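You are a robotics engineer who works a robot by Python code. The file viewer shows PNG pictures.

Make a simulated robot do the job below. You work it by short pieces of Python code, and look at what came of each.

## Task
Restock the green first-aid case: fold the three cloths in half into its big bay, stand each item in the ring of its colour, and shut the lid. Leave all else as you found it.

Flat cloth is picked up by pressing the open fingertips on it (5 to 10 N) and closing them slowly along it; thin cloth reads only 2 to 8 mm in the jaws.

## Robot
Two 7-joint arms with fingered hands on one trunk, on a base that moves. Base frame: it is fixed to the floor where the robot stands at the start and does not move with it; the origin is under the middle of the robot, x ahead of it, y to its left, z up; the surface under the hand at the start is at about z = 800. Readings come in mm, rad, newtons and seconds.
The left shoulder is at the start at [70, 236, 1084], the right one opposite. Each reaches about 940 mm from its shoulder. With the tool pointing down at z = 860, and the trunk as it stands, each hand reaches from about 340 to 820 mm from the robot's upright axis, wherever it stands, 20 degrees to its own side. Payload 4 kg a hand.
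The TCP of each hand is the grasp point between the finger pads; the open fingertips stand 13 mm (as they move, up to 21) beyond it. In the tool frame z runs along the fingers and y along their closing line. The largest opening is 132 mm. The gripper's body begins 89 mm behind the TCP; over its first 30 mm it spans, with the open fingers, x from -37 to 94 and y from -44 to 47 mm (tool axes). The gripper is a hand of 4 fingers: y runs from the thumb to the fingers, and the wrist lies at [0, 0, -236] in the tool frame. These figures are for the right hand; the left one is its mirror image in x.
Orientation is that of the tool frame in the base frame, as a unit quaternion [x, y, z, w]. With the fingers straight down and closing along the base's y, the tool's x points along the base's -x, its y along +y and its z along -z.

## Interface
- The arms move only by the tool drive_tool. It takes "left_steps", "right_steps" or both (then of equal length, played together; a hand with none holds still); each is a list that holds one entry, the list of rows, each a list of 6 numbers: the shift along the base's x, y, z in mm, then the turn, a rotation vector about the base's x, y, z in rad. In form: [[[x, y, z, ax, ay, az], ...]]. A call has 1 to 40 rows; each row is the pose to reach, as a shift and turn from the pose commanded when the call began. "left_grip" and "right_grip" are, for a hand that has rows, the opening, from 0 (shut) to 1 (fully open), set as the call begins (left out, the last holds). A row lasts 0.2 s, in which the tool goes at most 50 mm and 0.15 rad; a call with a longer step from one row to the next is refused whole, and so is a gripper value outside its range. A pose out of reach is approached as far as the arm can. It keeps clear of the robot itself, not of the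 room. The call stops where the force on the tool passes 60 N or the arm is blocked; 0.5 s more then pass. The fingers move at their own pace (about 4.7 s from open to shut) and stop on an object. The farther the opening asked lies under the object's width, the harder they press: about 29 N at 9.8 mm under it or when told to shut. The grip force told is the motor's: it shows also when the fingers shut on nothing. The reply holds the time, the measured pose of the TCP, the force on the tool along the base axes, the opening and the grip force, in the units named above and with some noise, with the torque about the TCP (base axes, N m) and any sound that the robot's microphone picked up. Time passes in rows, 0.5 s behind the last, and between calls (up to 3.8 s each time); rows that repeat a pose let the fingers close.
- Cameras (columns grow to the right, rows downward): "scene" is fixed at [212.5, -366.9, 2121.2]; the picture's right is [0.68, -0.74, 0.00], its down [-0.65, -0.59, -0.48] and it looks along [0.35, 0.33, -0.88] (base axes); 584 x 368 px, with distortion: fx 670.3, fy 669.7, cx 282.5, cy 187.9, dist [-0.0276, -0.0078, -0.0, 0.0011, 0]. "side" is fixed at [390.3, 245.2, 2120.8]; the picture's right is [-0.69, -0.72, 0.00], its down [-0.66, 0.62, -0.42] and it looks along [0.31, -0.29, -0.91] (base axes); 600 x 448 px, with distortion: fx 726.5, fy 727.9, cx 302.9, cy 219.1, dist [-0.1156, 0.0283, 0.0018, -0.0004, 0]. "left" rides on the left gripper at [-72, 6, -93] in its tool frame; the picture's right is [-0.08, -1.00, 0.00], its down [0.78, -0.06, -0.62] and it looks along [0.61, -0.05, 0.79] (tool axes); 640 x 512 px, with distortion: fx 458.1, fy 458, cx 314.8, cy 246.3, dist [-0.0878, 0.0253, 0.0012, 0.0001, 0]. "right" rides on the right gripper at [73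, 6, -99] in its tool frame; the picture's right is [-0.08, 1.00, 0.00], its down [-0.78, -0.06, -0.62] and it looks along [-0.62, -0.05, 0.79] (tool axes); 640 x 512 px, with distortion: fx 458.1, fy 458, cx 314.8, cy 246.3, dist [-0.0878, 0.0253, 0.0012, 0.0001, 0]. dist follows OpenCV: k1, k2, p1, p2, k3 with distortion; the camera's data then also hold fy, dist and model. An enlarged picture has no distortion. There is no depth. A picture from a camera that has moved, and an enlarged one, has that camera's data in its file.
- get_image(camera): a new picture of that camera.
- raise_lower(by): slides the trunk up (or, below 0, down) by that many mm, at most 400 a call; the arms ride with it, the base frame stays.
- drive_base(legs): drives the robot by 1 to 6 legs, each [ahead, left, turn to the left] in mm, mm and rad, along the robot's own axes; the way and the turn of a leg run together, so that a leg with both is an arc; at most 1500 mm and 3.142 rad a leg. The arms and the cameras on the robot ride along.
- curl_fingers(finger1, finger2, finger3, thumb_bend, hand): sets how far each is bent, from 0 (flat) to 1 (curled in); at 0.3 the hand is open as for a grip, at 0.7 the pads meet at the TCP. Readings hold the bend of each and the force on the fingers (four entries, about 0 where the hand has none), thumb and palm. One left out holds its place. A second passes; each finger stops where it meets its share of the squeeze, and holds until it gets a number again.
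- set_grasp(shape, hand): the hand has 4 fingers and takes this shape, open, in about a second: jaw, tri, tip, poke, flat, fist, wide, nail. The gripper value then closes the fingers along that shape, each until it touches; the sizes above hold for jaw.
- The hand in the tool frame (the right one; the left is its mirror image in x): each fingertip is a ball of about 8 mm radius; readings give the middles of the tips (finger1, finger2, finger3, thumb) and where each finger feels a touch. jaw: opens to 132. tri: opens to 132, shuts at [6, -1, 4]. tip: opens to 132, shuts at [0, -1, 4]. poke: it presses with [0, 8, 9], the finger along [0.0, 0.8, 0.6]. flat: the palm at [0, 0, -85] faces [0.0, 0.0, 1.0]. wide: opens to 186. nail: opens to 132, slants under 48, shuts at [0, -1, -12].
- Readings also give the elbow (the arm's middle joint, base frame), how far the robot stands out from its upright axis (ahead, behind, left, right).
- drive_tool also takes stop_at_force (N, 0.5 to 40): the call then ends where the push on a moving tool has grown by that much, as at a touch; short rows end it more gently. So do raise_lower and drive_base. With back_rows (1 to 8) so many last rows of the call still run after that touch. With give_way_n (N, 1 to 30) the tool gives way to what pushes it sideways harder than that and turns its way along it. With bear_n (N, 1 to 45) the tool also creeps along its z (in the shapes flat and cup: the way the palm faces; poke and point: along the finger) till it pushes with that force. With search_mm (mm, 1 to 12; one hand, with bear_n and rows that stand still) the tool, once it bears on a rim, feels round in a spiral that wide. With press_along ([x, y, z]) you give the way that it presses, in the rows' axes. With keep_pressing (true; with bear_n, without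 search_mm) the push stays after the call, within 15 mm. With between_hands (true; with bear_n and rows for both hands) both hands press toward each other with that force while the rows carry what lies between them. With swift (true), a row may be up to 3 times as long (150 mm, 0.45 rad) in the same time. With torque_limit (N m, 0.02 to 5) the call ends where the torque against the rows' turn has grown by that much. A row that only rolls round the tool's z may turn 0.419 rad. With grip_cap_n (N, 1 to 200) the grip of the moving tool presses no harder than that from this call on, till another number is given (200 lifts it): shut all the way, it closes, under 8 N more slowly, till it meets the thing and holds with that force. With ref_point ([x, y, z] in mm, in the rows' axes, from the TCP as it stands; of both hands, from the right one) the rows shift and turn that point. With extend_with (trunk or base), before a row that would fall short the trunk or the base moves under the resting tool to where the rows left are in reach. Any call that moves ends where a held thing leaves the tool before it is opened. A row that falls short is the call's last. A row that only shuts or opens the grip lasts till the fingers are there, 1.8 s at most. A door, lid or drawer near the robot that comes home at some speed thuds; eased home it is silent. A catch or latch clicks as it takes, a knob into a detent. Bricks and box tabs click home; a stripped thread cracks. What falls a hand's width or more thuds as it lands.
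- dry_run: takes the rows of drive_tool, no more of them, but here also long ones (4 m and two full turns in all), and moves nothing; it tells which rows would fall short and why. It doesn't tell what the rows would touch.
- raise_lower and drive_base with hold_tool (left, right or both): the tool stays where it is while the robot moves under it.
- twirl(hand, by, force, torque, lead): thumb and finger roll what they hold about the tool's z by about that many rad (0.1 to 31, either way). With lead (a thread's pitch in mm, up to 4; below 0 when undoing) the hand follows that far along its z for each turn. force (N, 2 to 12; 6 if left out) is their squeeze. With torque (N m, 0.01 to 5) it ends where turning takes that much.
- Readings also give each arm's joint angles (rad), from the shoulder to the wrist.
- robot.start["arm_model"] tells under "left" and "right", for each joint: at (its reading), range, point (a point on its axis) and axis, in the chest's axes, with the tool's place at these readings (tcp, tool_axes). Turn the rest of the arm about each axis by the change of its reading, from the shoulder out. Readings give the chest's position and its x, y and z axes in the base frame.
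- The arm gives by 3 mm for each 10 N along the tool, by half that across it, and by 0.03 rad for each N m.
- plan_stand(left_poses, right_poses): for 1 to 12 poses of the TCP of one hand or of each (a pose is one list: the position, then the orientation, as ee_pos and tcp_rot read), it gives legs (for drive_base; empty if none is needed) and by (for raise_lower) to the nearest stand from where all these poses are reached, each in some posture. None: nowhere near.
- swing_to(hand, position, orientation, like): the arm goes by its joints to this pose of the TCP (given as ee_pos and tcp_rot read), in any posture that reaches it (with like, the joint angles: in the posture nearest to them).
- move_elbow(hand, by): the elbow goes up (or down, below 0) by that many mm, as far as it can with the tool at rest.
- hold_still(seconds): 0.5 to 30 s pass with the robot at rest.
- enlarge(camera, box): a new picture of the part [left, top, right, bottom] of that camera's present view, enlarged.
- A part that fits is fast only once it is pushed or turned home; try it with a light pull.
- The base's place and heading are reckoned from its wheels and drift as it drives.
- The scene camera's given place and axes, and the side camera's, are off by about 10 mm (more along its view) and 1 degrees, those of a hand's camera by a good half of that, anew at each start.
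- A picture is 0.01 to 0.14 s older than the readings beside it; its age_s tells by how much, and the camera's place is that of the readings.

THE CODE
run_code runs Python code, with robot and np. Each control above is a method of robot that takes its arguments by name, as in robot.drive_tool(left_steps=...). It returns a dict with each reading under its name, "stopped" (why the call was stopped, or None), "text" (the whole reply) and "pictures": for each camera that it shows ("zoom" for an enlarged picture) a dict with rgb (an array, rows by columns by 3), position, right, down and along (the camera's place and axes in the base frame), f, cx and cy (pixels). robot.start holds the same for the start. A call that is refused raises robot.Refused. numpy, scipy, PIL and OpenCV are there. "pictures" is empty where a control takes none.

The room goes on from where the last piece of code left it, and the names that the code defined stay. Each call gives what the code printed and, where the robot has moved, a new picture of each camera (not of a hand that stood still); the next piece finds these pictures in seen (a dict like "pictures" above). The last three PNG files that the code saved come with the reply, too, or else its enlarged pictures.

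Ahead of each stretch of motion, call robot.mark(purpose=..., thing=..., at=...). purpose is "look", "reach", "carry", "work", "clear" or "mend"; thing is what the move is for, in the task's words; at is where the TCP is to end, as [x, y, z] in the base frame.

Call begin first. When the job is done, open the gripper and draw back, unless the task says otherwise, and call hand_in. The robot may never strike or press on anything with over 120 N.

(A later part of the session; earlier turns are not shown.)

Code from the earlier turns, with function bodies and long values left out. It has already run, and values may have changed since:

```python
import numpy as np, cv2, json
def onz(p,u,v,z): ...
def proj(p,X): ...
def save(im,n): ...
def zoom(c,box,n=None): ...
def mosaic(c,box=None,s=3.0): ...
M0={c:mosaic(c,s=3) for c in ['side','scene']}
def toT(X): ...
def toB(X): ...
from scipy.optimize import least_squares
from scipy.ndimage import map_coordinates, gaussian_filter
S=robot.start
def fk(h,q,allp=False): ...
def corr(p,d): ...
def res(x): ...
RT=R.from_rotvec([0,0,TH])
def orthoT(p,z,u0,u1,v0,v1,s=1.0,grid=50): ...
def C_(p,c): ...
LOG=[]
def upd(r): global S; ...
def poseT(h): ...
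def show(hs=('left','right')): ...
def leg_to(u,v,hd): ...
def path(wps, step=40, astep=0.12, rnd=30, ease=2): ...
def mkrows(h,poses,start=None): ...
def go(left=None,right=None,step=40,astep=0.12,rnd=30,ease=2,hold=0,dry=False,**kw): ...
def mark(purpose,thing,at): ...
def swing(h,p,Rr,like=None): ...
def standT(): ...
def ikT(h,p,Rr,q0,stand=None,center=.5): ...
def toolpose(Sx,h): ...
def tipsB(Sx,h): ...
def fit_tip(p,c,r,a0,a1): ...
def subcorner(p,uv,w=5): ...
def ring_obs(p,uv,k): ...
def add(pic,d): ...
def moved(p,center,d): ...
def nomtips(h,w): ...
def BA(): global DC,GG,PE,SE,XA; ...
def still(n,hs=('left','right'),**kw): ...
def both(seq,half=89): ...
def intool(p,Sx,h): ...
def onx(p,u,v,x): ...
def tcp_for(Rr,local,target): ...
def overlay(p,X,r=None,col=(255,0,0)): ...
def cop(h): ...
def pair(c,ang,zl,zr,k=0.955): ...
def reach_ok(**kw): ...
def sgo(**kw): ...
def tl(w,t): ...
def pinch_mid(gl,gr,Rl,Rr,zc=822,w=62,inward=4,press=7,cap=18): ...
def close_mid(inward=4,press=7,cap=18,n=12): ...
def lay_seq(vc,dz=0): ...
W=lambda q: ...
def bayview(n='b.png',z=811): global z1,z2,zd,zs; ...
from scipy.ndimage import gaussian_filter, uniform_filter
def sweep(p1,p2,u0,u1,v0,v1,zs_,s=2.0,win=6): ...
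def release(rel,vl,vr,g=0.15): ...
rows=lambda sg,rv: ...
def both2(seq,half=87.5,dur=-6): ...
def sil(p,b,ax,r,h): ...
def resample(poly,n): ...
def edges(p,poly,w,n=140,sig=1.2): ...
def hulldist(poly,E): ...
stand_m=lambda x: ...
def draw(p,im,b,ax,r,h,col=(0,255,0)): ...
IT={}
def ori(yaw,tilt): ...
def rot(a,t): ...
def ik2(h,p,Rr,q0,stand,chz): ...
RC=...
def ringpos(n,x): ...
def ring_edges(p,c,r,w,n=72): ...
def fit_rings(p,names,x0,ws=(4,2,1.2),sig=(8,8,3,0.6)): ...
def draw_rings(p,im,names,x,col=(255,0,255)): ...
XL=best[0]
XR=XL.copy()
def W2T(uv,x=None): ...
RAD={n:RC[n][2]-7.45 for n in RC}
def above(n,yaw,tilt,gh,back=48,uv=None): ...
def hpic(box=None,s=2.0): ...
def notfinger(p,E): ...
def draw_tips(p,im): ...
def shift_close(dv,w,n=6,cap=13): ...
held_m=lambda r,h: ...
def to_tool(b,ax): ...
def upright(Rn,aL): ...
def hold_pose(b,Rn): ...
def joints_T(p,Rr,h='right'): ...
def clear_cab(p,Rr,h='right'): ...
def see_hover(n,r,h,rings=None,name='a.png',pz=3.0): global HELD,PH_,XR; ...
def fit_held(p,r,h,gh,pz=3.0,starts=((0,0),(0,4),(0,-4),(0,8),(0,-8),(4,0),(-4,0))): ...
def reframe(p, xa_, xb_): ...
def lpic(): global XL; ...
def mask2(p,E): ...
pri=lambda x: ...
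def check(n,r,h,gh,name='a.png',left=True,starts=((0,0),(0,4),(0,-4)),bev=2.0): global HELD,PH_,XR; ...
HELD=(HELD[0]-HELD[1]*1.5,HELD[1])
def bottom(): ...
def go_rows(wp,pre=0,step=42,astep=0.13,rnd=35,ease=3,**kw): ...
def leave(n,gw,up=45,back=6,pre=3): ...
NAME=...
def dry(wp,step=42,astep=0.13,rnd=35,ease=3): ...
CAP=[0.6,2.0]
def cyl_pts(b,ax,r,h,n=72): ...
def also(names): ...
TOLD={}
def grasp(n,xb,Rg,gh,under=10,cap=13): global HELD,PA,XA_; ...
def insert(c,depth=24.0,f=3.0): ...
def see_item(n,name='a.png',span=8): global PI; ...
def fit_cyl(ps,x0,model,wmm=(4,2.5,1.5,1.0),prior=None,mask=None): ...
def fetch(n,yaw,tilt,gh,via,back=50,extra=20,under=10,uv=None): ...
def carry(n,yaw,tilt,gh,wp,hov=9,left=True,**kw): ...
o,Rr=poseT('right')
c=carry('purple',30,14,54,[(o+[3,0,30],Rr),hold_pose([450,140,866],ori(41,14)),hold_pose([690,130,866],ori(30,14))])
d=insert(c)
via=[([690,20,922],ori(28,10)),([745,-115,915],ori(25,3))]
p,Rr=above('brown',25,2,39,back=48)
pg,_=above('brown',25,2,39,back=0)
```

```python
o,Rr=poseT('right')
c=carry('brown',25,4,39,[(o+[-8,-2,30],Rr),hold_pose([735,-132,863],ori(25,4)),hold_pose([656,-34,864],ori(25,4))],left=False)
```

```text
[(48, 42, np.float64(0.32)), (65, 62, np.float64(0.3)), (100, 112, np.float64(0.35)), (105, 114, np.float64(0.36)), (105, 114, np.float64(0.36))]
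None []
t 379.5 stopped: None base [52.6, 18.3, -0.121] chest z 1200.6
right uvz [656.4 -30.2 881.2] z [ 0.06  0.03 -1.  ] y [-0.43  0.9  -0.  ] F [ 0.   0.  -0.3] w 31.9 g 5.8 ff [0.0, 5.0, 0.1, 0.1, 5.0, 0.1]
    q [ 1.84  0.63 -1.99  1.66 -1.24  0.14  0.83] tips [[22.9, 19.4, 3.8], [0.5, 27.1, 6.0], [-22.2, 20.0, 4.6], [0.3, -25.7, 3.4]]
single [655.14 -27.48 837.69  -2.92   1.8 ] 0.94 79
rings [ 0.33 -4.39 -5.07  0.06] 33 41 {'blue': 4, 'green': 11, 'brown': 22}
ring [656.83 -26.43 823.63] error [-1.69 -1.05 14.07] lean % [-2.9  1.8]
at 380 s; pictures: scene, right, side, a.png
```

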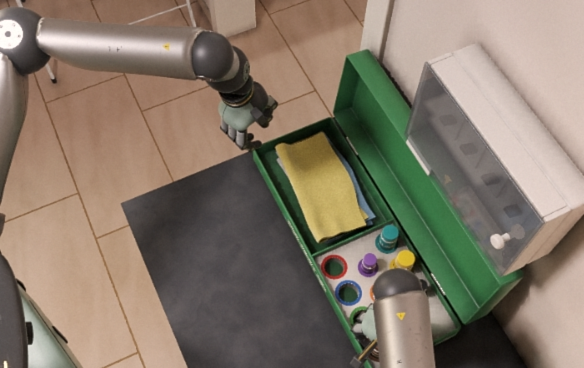

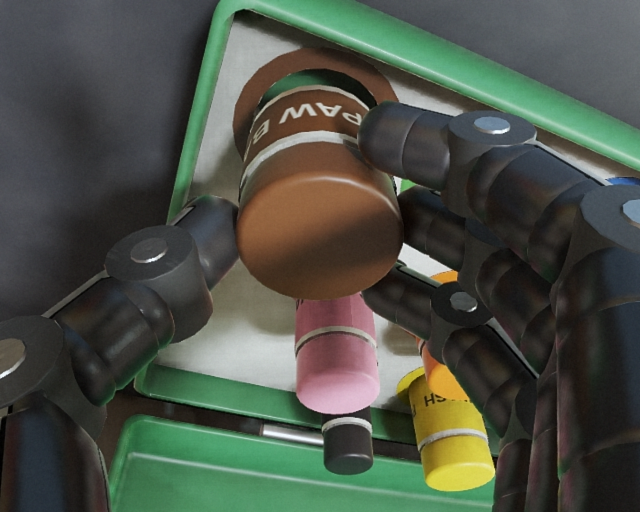

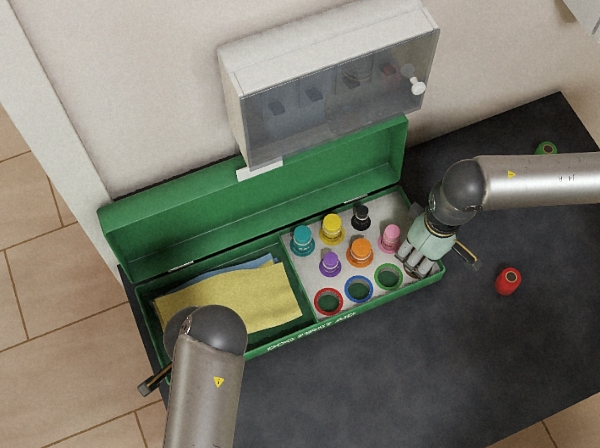

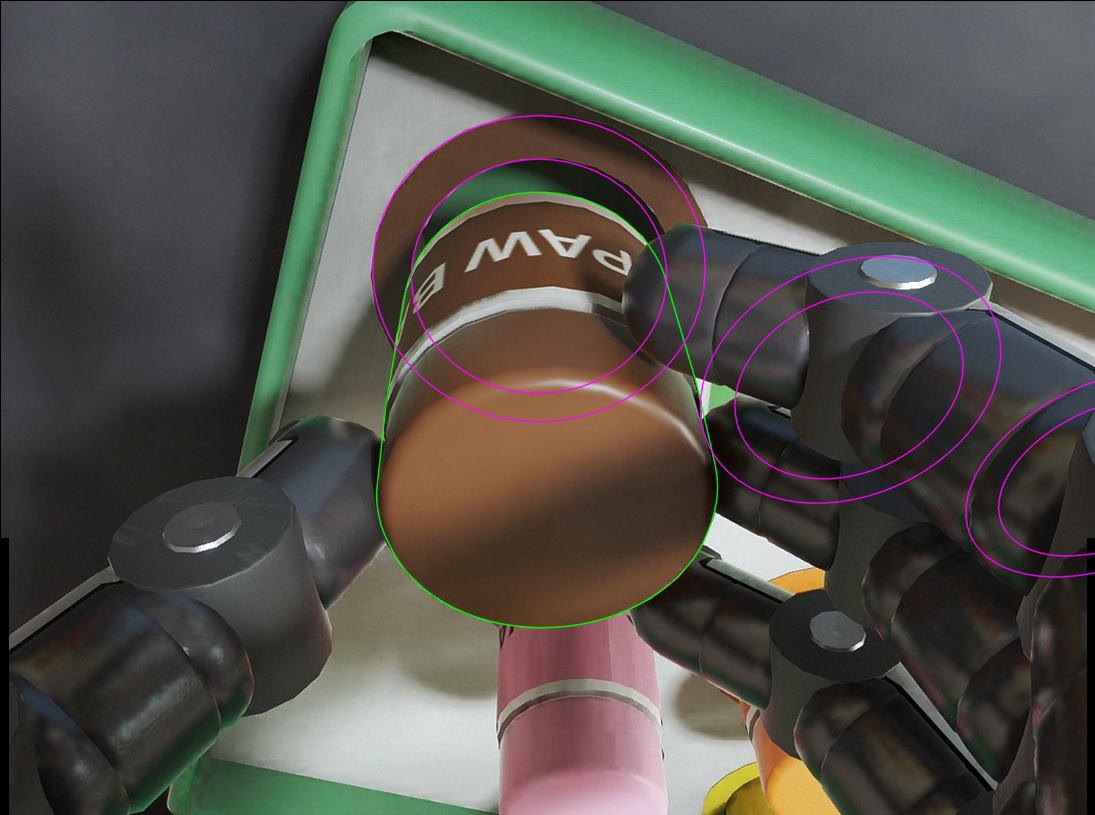

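```python
def circ_edges(p,c,r,w,poly,n=120):
    th=np.linspace(0,2*np.pi,n,endpoint=False); rr=np.arange(r-w,r+w+.01,0.1)
    X=np.stack([c[0]+np.outer(np.cos(th),rr),c[1]+np.outer(np.sin(th),rr),np.full((n,len(rr)),c[2])],-1)
    uv=proj(p,RT.apply(X.reshape(-1,3))); im=p['rgb']; H,W_=im.shape[:2]
    Sm=np.stack([map_coordinates(im[...,k].astype(np.float32),[uv[:,1],uv[:,0]],order=1,mode='nearest') for k in range(3)],-1).reshape(n,-1,3)
    good=((uv[:,0]>4)&(uv[:,0]<W_-4)&(uv[:,1]>4)&(uv[:,1]<H-4)&(hulldist(poly,uv)>3)&notfinger(p,uv)).reshape(n,-1).all(1)
    Sm=gaussian_filter(np.sqrt(Sm+4),(0,2,0)); G=np.linalg.norm(np.gradient(Sm,axis=1),axis=2); k=G.argmax(1)
    ok=good&(k>1)&(k<len(rr)-2)&(G.max(1)>0.1)
    return X[np.arange(n),k][ok]
def fit_one(p,n,c0,poly,z0=827.7,sz=0.8):
    o=toT(p['position']); best=None
    for a_,b_ in ((0,0),(2,0),(-2,0),(0,2),(0,-2)):
        c=np.array([c0[0]+a_,c0[1]+b_,z0]); rs=(RC[n][2],RC[n][2]-6.55)
        for w in (2.2,1.4,1.0):
            E=[circ_edges(p,c,r,w,poly) for r in rs]; cs=c.copy()
            def res(d):
                y=cs+d; out=[]
                for e,r in zip(E,rs):
                    dd=e-o; Q=o+dd*((y[2]-o[2])/dd[:,2:3]); out.append(np.hypot(*(Q-y)[:,:2].T)-r)
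                return np.concatenate(out+[[(y[2]-z0)/sz*0.25]*4])
            s=least_squares(res,np.full(3,0.01),bounds=(-6,6),loss='cauchy',f_scale=0.25); c=cs+s.x
        k=int((np.abs(s.fun)<0.3).sum())
        if best is None or k>best[1]: best=(c,k,[len(e) for e in E])
    return best
def check1(n,r,h,gh,name='a.png',new=True):
    global PH_,XR,HELD
    if new: PH_=hpic([120,0,520,350],2.0)
    xh,q,m=fit_held(PH_,r,h,gh,starts=((0,0),(0,4),(0,-4),(4,0),(-4,0))); print('held',xh.round(2),round(q,2),m)
    XR[2]=-1.0; c,k,ne=fit_one(PH_,n,ringpos(n,XR),sil(PH_,*held_m(r,h)(xh))); XR[:3]+=c-ringpos(n,XR)
    im=PH_['rgb'].copy(); draw(PH_,im,*held_m(r,h)(xh)); draw_rings(PH_,im,[n],XR); save(im,name)
    HELD=to_tool(xh[:3],[xh[3]/100,xh[4]/100,1]); print('ring',c.round(2),k,ne,XR.round(2),'error',(xh[:3]-c).round(2),'lean %',xh[3:].round(1)); return c
XR=np.array([-1.5,-5,-1.0,0.0])
c=check1('brown',XA_[2],XA_[3],39,new=False)
PL,g_,a_=lpic(); PLr=reframe(PL,XL,XR); il=PLr['rgb'].copy(); o,Rr=poseT('right'); draw(PLr,il,bottom(),Rr.apply(HELD[1]),XA_[2],XA_[3]); draw_rings(PLr,il,['brown'],XR); save(cv2.resize(il[400:,50:500],None,fx=2,fy=2),'b.png'); print(XL,g_,a_)
```

```text
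held [655.14 -27.46 837.67  -2.89   1.72] 0.94 79
ring [655.14 -26.41 827.81] 98 [56, 39] [-1.31 -4.41 -0.89  0.  ] error [ 0.01 -1.05  9.86] lean % [-2.9  1.7]
[ -1.94 -10.51   1.18  -1.03] 195 209
at 380 s; pictures: a.png, b.png
```

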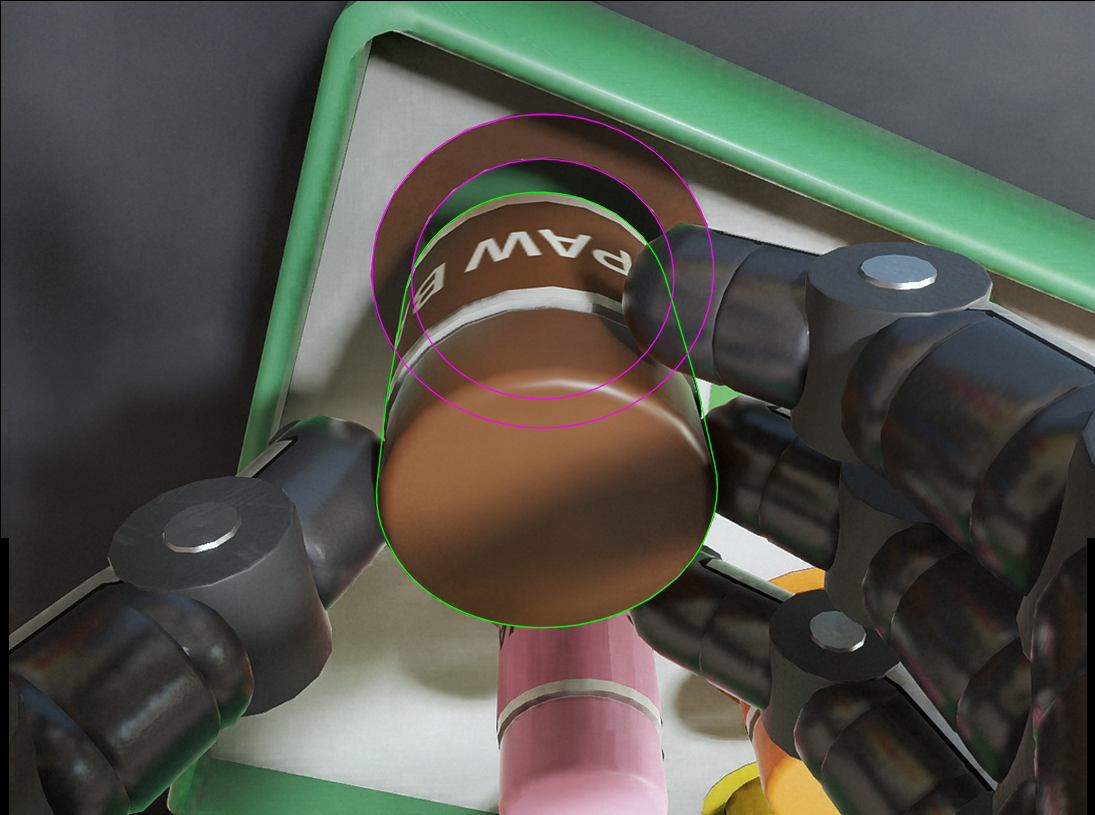

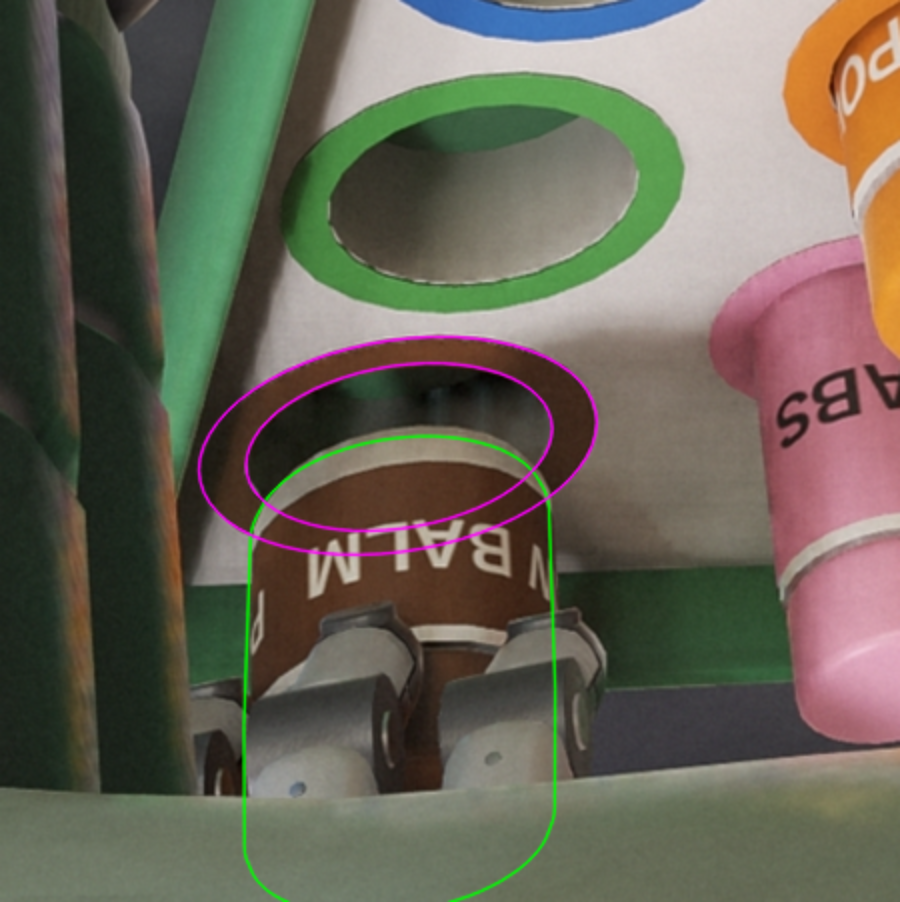

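```python
d=insert(c,depth=12.5,f=2.5)
```

```text
None []
t 381.3 stopped: None base [52.6, 18.3, -0.121] chest z 1200.6
right uvz [657.5 -29.6 859.1] z [ 0.03  0.04 -1.  ] y [-0.43  0.91  0.02] F [ 0.3  0.1 -0.4] w 31.5 g 5.5 ff [0.0, 4.6, 0.0, 0.0, 4.6, 0.1]
    q [ 1.79  0.62 -2.    1.61 -1.22  0.14  0.8 ] tips [[22.9, 19.4, 3.8], [0.5, 27.1, 6.0], [-22.2, 20.0, 4.6], [-0.6, -25.0, 4.2]]
bottom rel ring [ -0.09   0.02 -12.16]
at 381 s; pictures: scene, right, side
```

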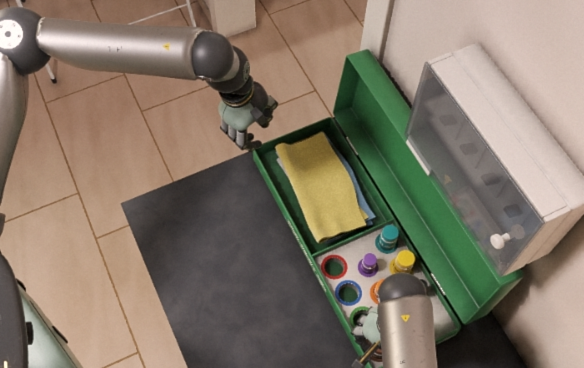

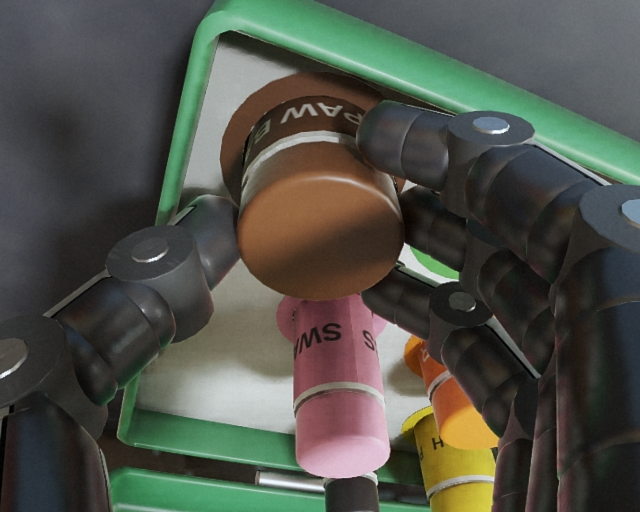

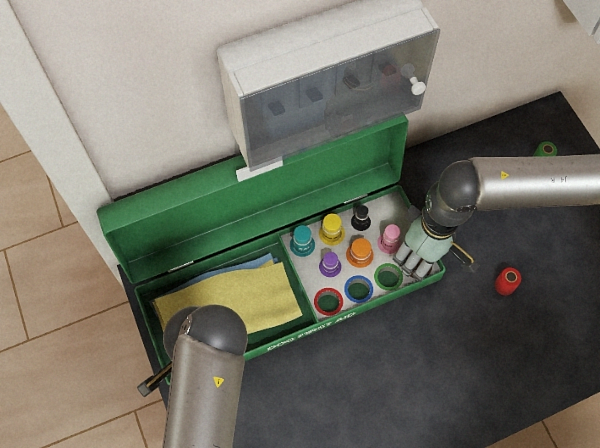

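```python
def seated(n,h,name='a.png'):
    p=hpic([120,0,520,350],2.0); c=ringpos(n,XR); r=RAD[n]
    x,q,m=max([fit_cyl([p],[c[0],c[1],z,0,0],held_m(r,h),wmm=(2.5,1.5,1),prior=lambda x:np.array([(x[0]-c[0])*2,(x[1]-c[1])*2,x[3]*0.3,x[4]*0.3]),mask=notfinger) for z in (806.5,811,816)],key=lambda t:t[1]*t[2])
    im=p['rgb'].copy(); draw(p,im,*held_m(r,h)(x)); draw_rings(p,im,[n],XR); save(im,name); print(n,'foot rel ring',(x[:3]-c).round(1),'lean',x[3:].round(1),round(q,2),m); return x[2]-c[2]
leave('brown',50,up=42); seated('brown',XA_[3])
CAP[:]=[0,1.0]
for k in ('green','blue','red'): IT[k][3]=49.3
via=[([680,-200,905],ori(15,4))]
for yaw,t in [(0,2),(0,5),(-15,4),(10,4)]:
    p,Rr=above('green',yaw,t,41,back=46,uv=TOLD['green']); pg,_=above('green',yaw,t,41,back=0,uv=TOLD['green'])
    print(yaw,t,dry(via+[(p,Rr),(pg,Rr),(pg+[-30,20,62],Rr)]))
```

```text
None []
brown foot rel ring [  0.8  -1.1 -19.9] lean [0.  0.2] 0.85 135
0 2 ok
0 5 ok
-15 4 ok
10 4 ok
at 384 s; pictures: scene, right, side, a.png
```

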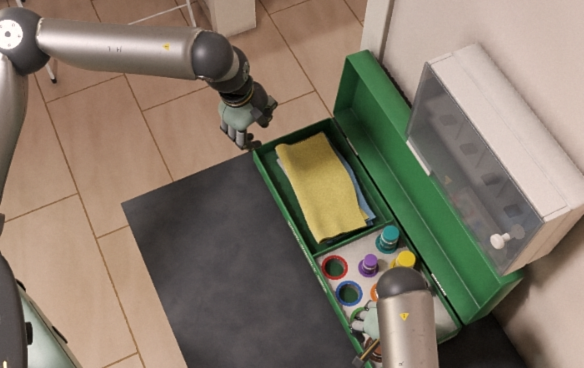

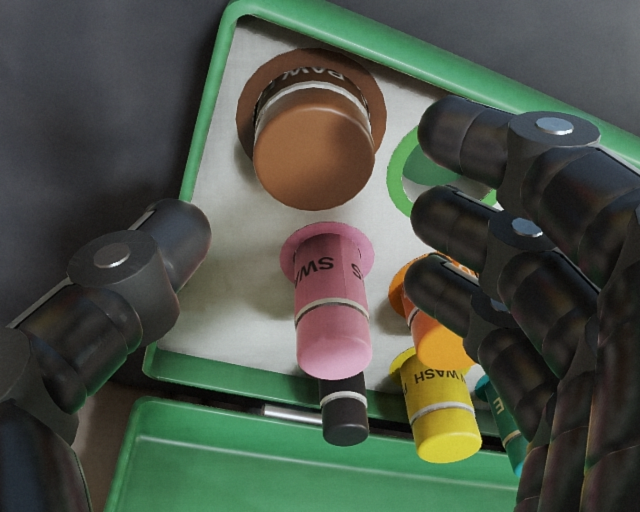

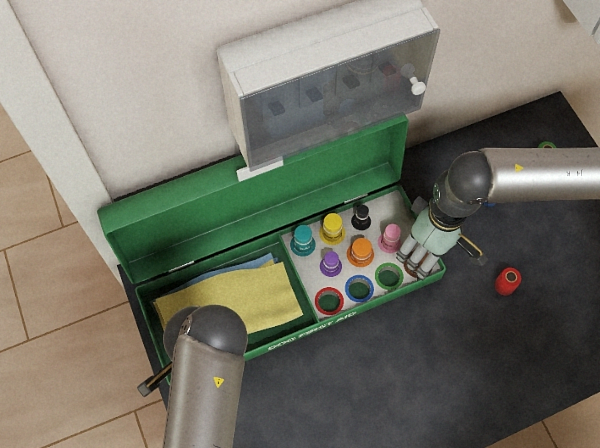

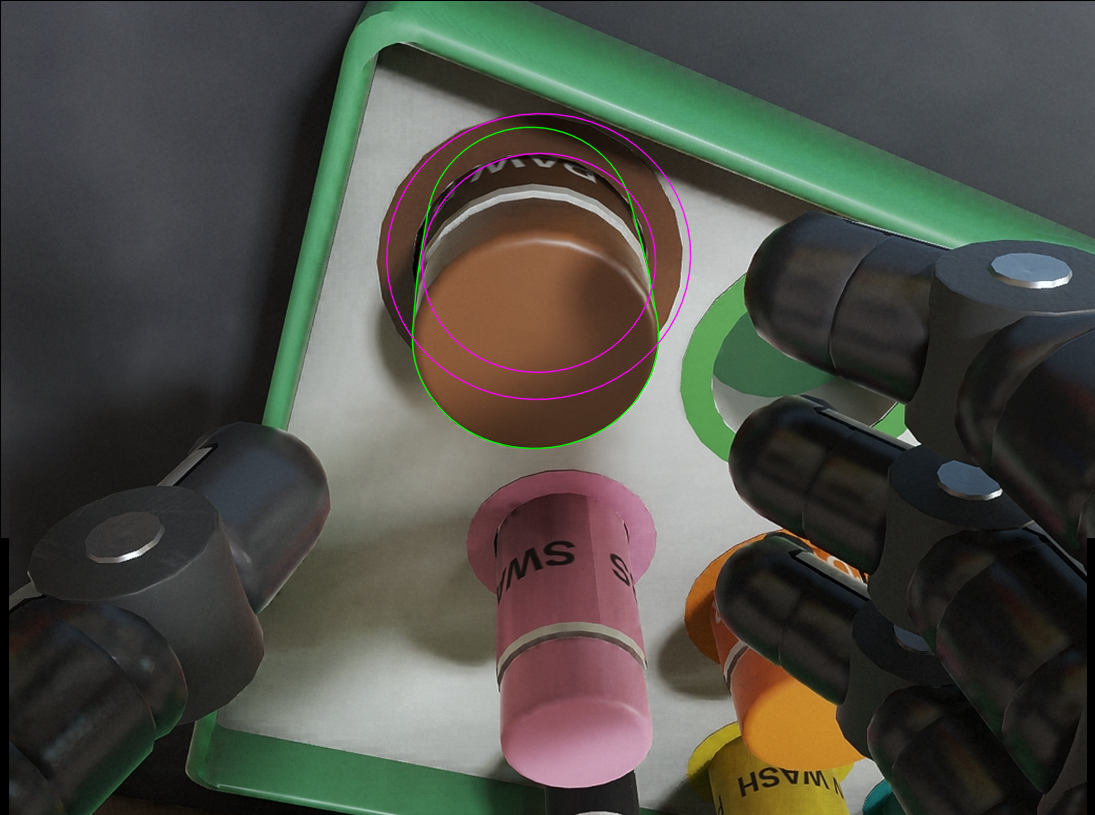

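```python
MR2=C_(mosaic('side',[285,195,445,320],6),'side')
x,g_,a_,E=fit_rings(MR2,['red','blue','green','purple','teal','orange'],[0,0,0,0],ws=(3,2,1.2),sig=(8,8,0.2,2)); print(x.round(2),g_,a_)
im=MR2['rgb'].copy(); draw_rings(MR2,im,list(RC),np.zeros(4)); save(im,'a.png')
for l in LOG[-2:]: print(l.get('clock'),l.get('right_contact_force'),l.get('right_finger forces'),[t for t in l['text'].split('\n') if 'touch' in t or 'sound' in t])
```

```text
[ 0.57 -1.3  -0.03  0.31] 346 349
381.3 [0.3, 0.0, -0.4] [0.0, 4.6, 0.0, 0.0, 4.6, 0.1] ['right_touch: [-, [1.1, 22.0, 6.0], -, [-0.4, -17.9, 3.8]]']
384.0 [-0.2, -0.1, -0.6] [0.0, 0.0, 0.1, 0.0, 0.0, 0.0] []
at 384 s; pictures: a.png
```

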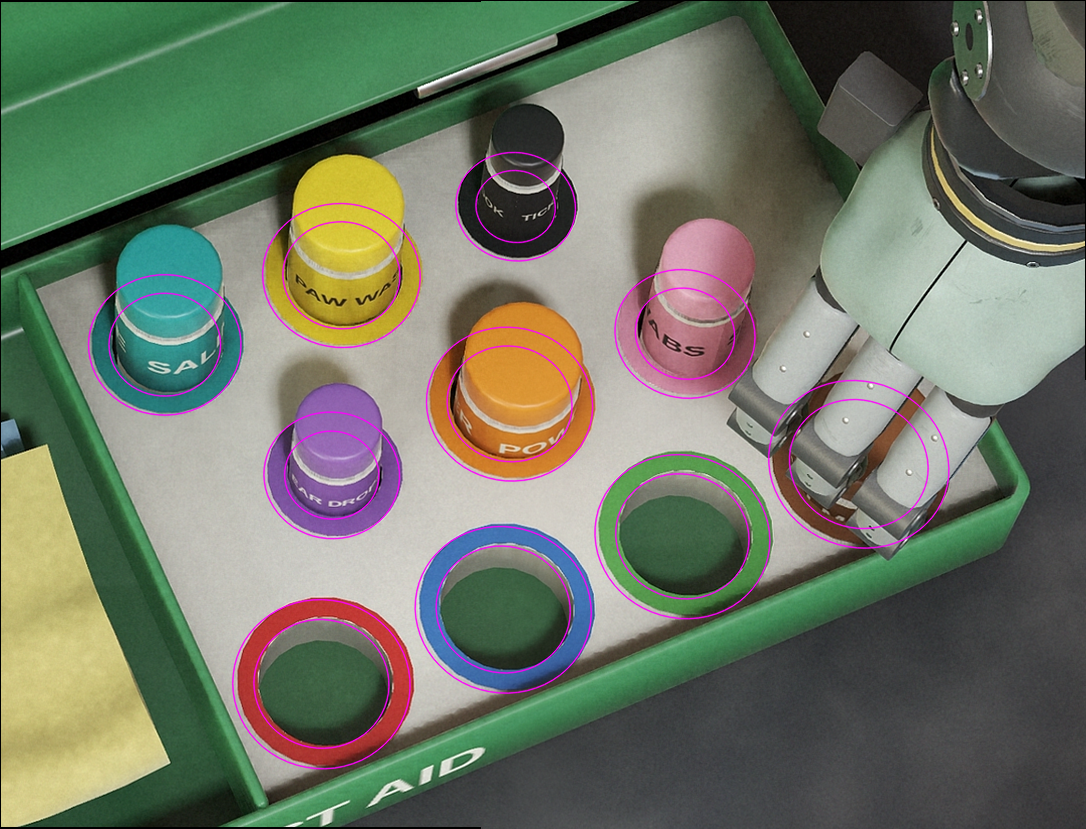

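```python
TOLD['blue']=W2T(IT['blue'])+[-2.5,-0.5]; TOLD['red']=W2T(IT['red'])+[-1.5,0]
XR+=[0.6,-1.3,0,0.3]
def carry1(n,yaw,tilt,gh,wp,hov=9,**kw):
    c=ringpos(n,XR); wp=wp+[hold_pose([c[0],c[1],c[2]+hov+14],ori(yaw,tilt)),hold_pose([c[0],c[1],c[2]+hov],ori(yaw,tilt))]
    cl=[clear_cab(*w) for w in wp]; assert min(min(k[:2]) for k in cl)>15
    mark('carry',NAME[n],hold_pose([c[0],c[1],815],ori(yaw,tilt))[0])
    go_rows(wp,step=30,rnd=20,**kw); show(('right',))
    return check1(n,XA_[2],XA_[3],gh)
fetch('green',5,3,41,[([680,-200,903],ori(15,4))],back=46,extra=18,under=12)
```

```text
stopped in row 11 (right hand): the arm was blocked (forearm on something outside); the commanded pose is now the measured one []
t 386.6 stopped: stopped in row 11 (right hand): the arm was blocked (forearm on something outside); the commanded pose is now the measured one base [52.6, 18.3, -0.121] chest z 1200.7
right uvz [ 737.1 -329.1  894.4] z [ 0.05  0.02 -1.  ] y [-0.14  0.99  0.01] F [-0.1 -0.  -0.1] w 57.3 g 0.1 ff [0.0, 0.0, 0.0, 0.0, 0.0, 0.0]
    q [ 1.93  0.98 -2.18  1.21 -1.29  0.28  0.33] tips [[23.2, 35.8, 5.2], [-0.9, 37.0, 5.9], [-22.9, 37.1, 5.1], [-0.1, -38.5, 2.3]]
green seen [ 766.69 -381.81   20.22   47.96] 0.99 108 expected [ 762.6 -380.4]
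stopped in row 4 (right hand): the arm was blocked (forearm on something outside); the commanded pose is now the measured one []
at grasp [ 766.61 -381.62   20.24   47.96] 0.98 82 off centre [-17.51 -64.31  36.24]
Traceback (most recent call last):
  File "code150", line 9, in <module>
    fetch('green',5,3,41,[([680,-200,903],ori(15,4))],back=46,extra=18,under=12)
    ~~~~~^^^^^^^^^^^^^^^^^^^^^^^^^^^^^^^^^^^^^^^^^^^^^^^^^^^^^^^^^^^^^^^^^^^^^^^
  File "code136", line 6, in fetch
    xb=see_item(n); grasp(n,xb,Rr,gh,under=under)
                    ~~~~~^^^^^^^^^^^^^^^^^^^^^^^^
  File "code129", line 25, in grasp
    if q<0.5 or np.abs(e).max()>4: raise RuntimeError('check the grasp')
                                   ^^^^^^^^^^^^^^^^^^^^^^^^^^^^^^^^^^^^^
RuntimeError: check the grasp
at 389 s; hardest press of base, trunk or arm so far: 61 N; pictures: scene, right, side, a.png, g.png
```

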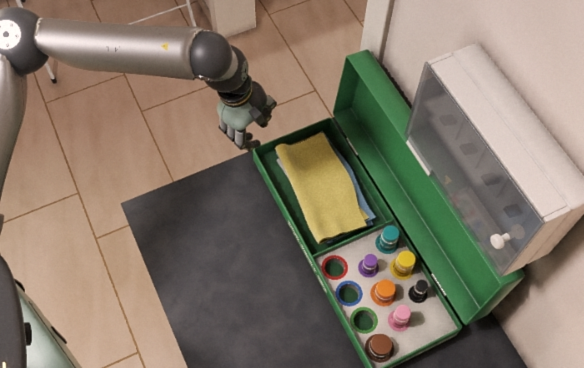

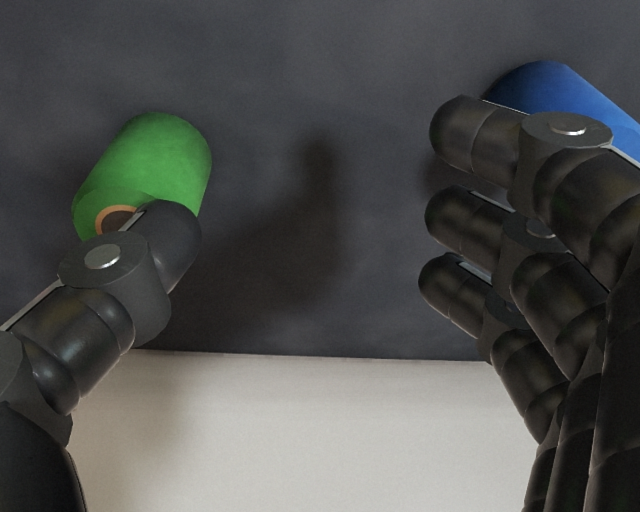

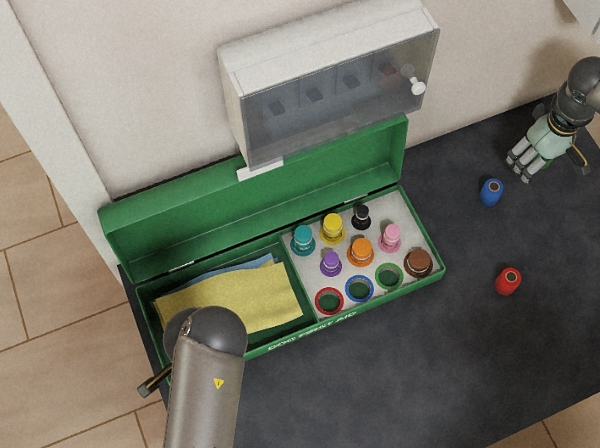

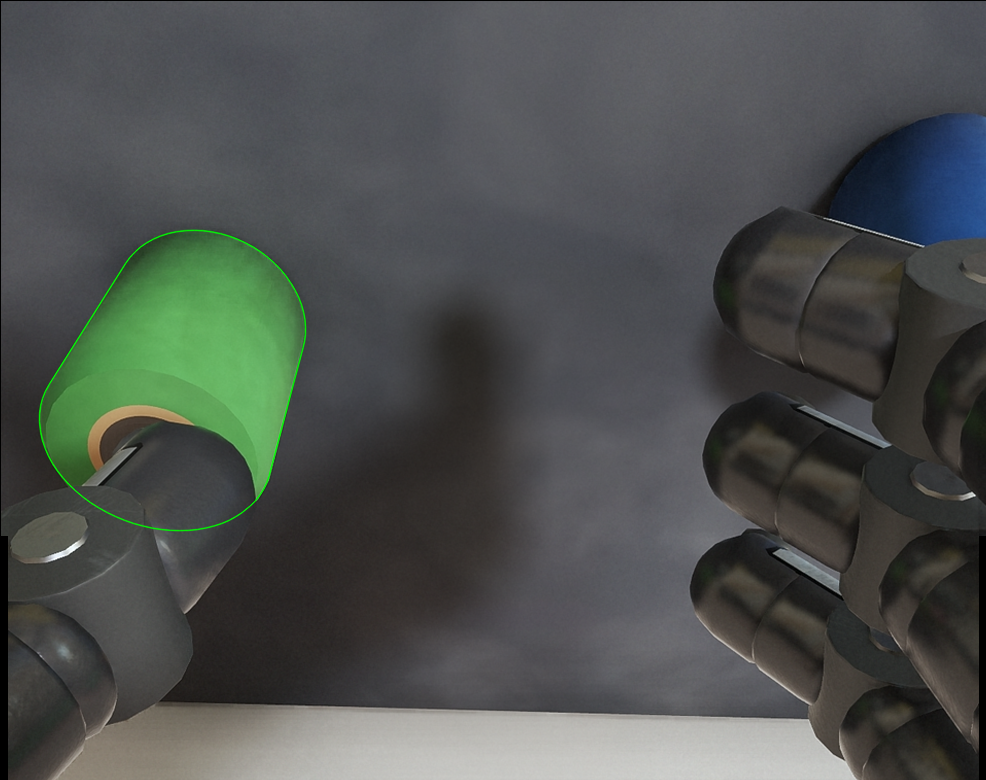

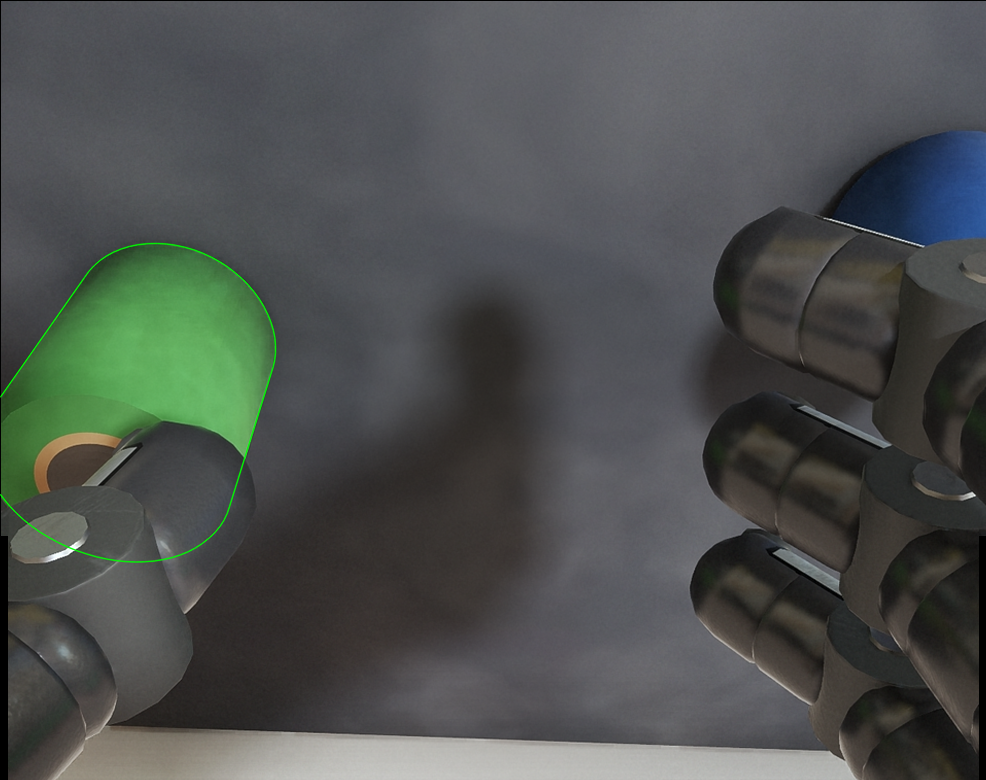

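```python
show(); 
def jointsT_now(Sx,h='right'):
    t,Rt,P,A_=fk(h,np.array(Sx[h+'_joint angles']),True); Rc=np.array(Sx['chest axes']).T
    return np.array([toT(Rc@p+np.array(Sx['chest position'])) for p in np.vstack([P,t])])
print(jointsT_now(S).round(),toT(S['right_elbow']).round())
for l in LOG[-2:]: print(jointsT_now(l)[3:6].round(), l['text'][:400])
zc=zoom('side',[480,0,600,110],'a.png')
pd_=C_(zc,'side')
```

```text
t 388.5 stopped: stopped in row 4 (right hand): the arm was blocked (forearm on something outside); the commanded pose is now the measured one base [52.3, 17.6, -0.116] chest z 1200.6
left uvz [ 601.4  407.8 1031.2] z [ 0.22  0.05 -0.97] y [-0.94 -0.25 -0.23] F [-0.2  0.  -0.4] w 19.2 g 0.1 ff [0.0, 0.1, 0.0, 0.0, 0.0, 0.0]
    q [ 2.15  0.58 -2.06  1.57 -1.27  0.29 -0.6 ] tips [[-22.6, 17.6, 4.5], [-0.7, 18.1, 6.3], [22.2, 17.8, 4.7], [0.3, -20.1, 3.8]]
right uvz [ 738.4 -324.3  883.1] z [ 0.05  0.01 -1.  ] y [-0.15  0.99  0.01] F [ 0.1 -0.1  0. ] w 57.3 g 0.0 ff [0.0, 0.0, 0.0, 0.0, 0.0, 0.0]
    q [ 1.89  0.97 -2.17  1.2  -1.27  0.28  0.33] tips [[23.2, 35.8, 5.2], [-0.9, 37.0, 5.9], [-22.9, 37.1, 5.1], [-0.1, -38.5, 2.3]]
[[ 153. -106. 1201.]
 [ 171. -177. 1201.]
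 [ 247. -246. 1220.]
 [ 445. -387. 1253.]
 [ 710. -309. 1197.]
 [ 724. -327. 1122.]
 [ 727. -326. 1067.]
 [ 737. -324.  886.]] [ 445. -387. 1253.]
[[ 441. -392. 1259.]
 [ 708. -315. 1208.]
 [ 722. -333. 1133.]] clock: 386.6
left_ee_pos: [710.0, 159.0, 1030.3]
left_tcp_rot: [-0.66, 0.742, -0.086, 0.074]
left_contact_force: [-0.1, 0.1, 0.0]
left_moment: [-0.02, -0.02, 0.01]
left_grip_width: 19.2
left_grasp_force: 0.0
left_shape: jaw
left_bend: [0.64, 0.64, 0.64, 0.64]
left_finger forces: [0.0, 0.0, 0.0, 0.0, 0.0, 0.1]
left_fingertips: [[-22.6, 17.6, 4.5], [-0.7, 18.1, 6.3], [22.2, 17.8, 4.7], [0.3, -20.1, 
[[ 445. -387. 1253.]
 [ 710. -309. 1197.]
 [ 724. -327. 1122.]] clock: 388.5
left_ee_pos: [708.4, 161.8, 1031.2]
left_tcp_rot: [-0.661, 0.742, -0.087, 0.075]
left_contact_force: [-0.2, 0.1, -0.4]
left_moment: [-0.03, -0.05, 0.01]
left_grip_width: 19.2
left_grasp_force: 0.1
left_shape: jaw
left_bend: [0.64, 0.64, 0.64, 0.64]
left_finger forces: [0.0, 0.1, 0.0, 0.0, 0.0, 0.0]
left_fingertips: [[-22.6, 17.6, 4.5], [-0.7, 18.1, 6.3], [22.2, 17.8, 4.7], [0.3, -20.1
at 389 s; hardest press of base, trunk or arm so far: 61 N; pictures: a.png
```

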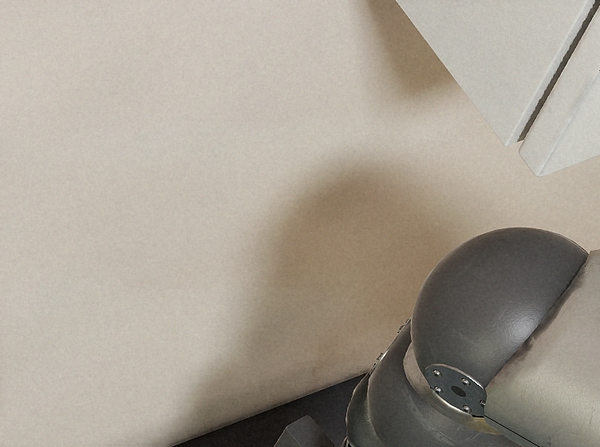

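```python
now=mosaic('side',[530,0,600,70],5)
def warp_to(p,ref):
    H,W_=ref['rgb'].shape[:2]; k=p['f']/ref['f']; M=np.array([[k,0,p['cx']-k*ref['cx']],[0,k,p['cy']-k*ref['cy']]])
    return cv2.warpAffine(p['rgb'],M,(W_,H),flags=cv2.INTER_CUBIC|cv2.WARP_INVERSE_MAP)
save(np.hstack([warp_to(M0['side'],zc),zc['rgb']]),'a.png')
for z in (1150,1200,1230,1260,1300): print(z,'door corner',toT(onz(pd_,541,176,z)).round(),'box corner',toT(onz(pd_,506,146,z)).round(),'side edge',toT(onz(pd_,396,0,z)).round())
for l in LOG:
    if 'right_joint angles' in l and l['clock']>275:
        J=jointsT_now(l)
        if J[4][1]<-250: print(l['clock'],J[3].round(),J[4].round(),J[5].round(),J[7].round())
```

```text
1150 door corner [ 800. -392. 1150.] box corner [ 819. -387. 1150.] side edge [ 908. -386. 1150.]
1200 door corner [ 772. -352. 1200.] box corner [ 791. -348. 1200.] side edge [ 875. -347. 1200.]
1230 door corner [ 756. -329. 1230.] box corner [ 774. -324. 1230.] side edge [ 855. -324. 1230.]
1260 door corner [ 740. -305. 1260.] box corner [ 757. -301. 1260.] side edge [ 836. -300. 1260.]
1300 door corner [ 718. -273. 1300.] box corner [ 735. -269. 1300.] side edge [ 810. -269. 1300.]
279.3 [ 219. -524. 1181.] [ 494. -471. 1210.] [ 517. -460. 1135.] [ 593. -459.  912.]
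280.6 [ 230. -523. 1185.] [ 506. -472. 1158.] [ 529. -460. 1084.] [ 606. -462.  861.]
283.6 [ 230. -523. 1185.] [ 506. -471. 1158.] [ 529. -459. 1084.] [ 606. -461.  861.]
299.1 [ 291. -507. 1201.] [ 563. -434. 1209.] [ 585. -425. 1135.] [ 663. -424.  911.]
300.4 [ 309. -500. 1198.] [ 580. -431. 1160.] [ 603. -423. 1085.] [ 680. -424.  862.]
302.7 [ 308. -500. 1199.] [ 579. -432. 1160.] [ 602. -424. 1086.] [ 680. -425.  863.]
318.4 [ 447. -392. 1228.] [ 702. -274. 1201.] [ 725. -273. 1126.] [ 795. -272.  900.]
319.6 [ 462. -373. 1208.] [ 719. -269. 1156.] [ 741. -268. 1080.] [ 810. -270.  854.]
322.3 [ 461. -374. 1208.] [ 718. -270. 1155.] [ 740. -269. 1080.] [ 810. -270.  854.]
337.4 [ 354. -477. 1212.] [ 635. -465. 1210.] [ 661. -465. 1136.] [ 739. -470.  913.]
338.8 [ 373. -465. 1201.] [ 652. -462. 1162.] [ 678. -465. 1088.] [ 755. -471.  865.]
341.3 [ 372. -465. 1201.] [ 651. -462. 1162.] [ 677. -466. 1088.] [ 754. -472.  865.]
386.6 [ 441. -392. 1259.] [ 708. -315. 1208.] [ 722. -333. 1133.] [ 735. -328.  897.]
388.5 [ 445. -387. 1253.] [ 710. -309. 1197.] [ 724. -327. 1122.] [ 737. -324.  886.]
at 389 s; hardest press of base, trunk or arm so far: 61 N; pictures: a.png
```

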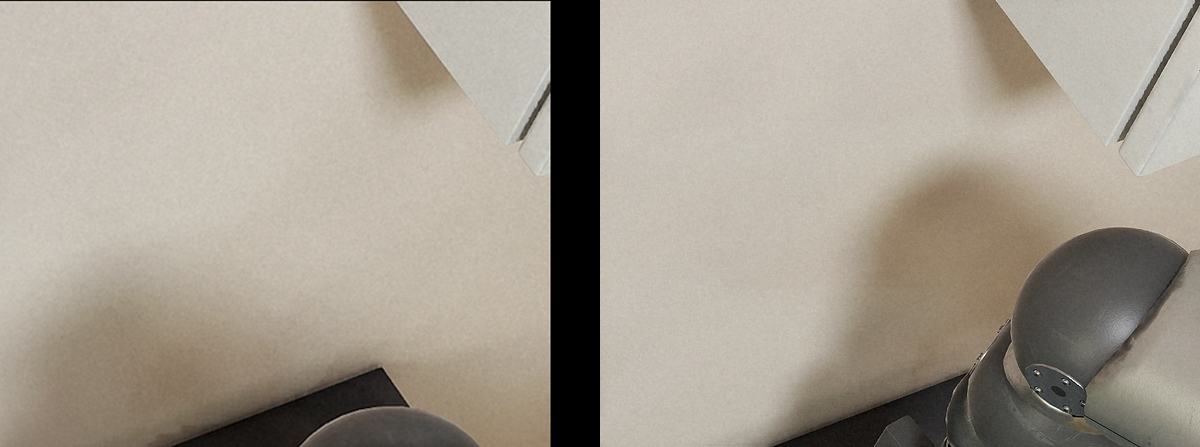

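```python
_gr=go_rows
def go_rows(wp,**kw):
    r=_gr(wp,**kw)
    if r['stopped']: raise RuntimeError('stopped: '+r['stopped'])
    return r
def clear_cup(p,Rr):
    P,q,m=joints_T(p,Rr); pts=np.vstack([P[4:7]]+[P[3]+(P[4]-P[3])*t for t in (.5,.75)]); lo=np.array([740,-900,1195]); hi=np.array([907,-310,1900])
    return round(min(np.linalg.norm(pts-np.clip(pts,lo,hi),axis=1))-52)
TOLD['green']=np.array([766.6,-381.7]); IT['green'][3]=48.5
via=[([733,-335,891],ori(7,15))]
p,Rr=above('green',5,18,40,back=44,uv=TOLD['green']); pg,_=above('green',5,18,40,back=0,uv=TOLD['green'])
cl=[clear_cup(*w) for w in via+[(p,Rr),(pg,Rr),(pg+[-10,0,30],Rr)]]; print(cl,dry(via+[(p,Rr),(pg,Rr)])); assert min(cl)>20
fetch('green',5,18,40,via,back=44,extra=18,under=12)
```

```text
[38, 34, 36, 33] ok
None []
t 390.2 stopped: None base [52.2, 17.9, -0.116] chest z 1200.3
right uvz [ 752.6 -386.2  887.5] z [ 0.31  0.03 -0.95] y [-0.09  1.   -0.  ] F [-0.1 -0.1  0. ] w 57.4 g 0.0 ff [0.1, 0.0, 0.0, 0.1, 0.0, 0.0]
    q [ 1.93  1.25 -2.12  1.39 -1.09  0.05  0.31] tips [[23.2, 35.8, 5.2], [-0.9, 37.0, 5.9], [-22.9, 37.1, 5.1], [-0.1, -38.5, 2.3]]
green seen [ 765.09 -381.62   20.06   48.74] 0.89 142 expected [ 766.6 -381.7]
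None []
at grasp [ 764.92 -380.95   20.     49.37] 0.88 142 off centre [0.73 0.38 0.17]
None
t 394.7 stopped: None base [52.2, 17.9, -0.116] chest z 1200.3
right uvz [ 764.6 -384.1  847.3] z [ 0.31  0.03 -0.95] y [-0.09  1.    0.  ] F [0.  0.  1.1] w 30.4 g 8.3 ff [0.8, 6.7, 0.2, 0.0, 7.5, 0.0]
    q [ 1.82  1.2  -2.12  1.32 -0.98  0.07  0.32] tips [[23.0, 19.1, 3.6], [0.4, 28.2, 6.2], [-22.3, 18.9, 3.0], [0.2, -23.7, 2.8]]
at 395 s; hardest press of base, trunk or arm so far: 61 N; pictures: scene, right, side, a.png, g.png
```

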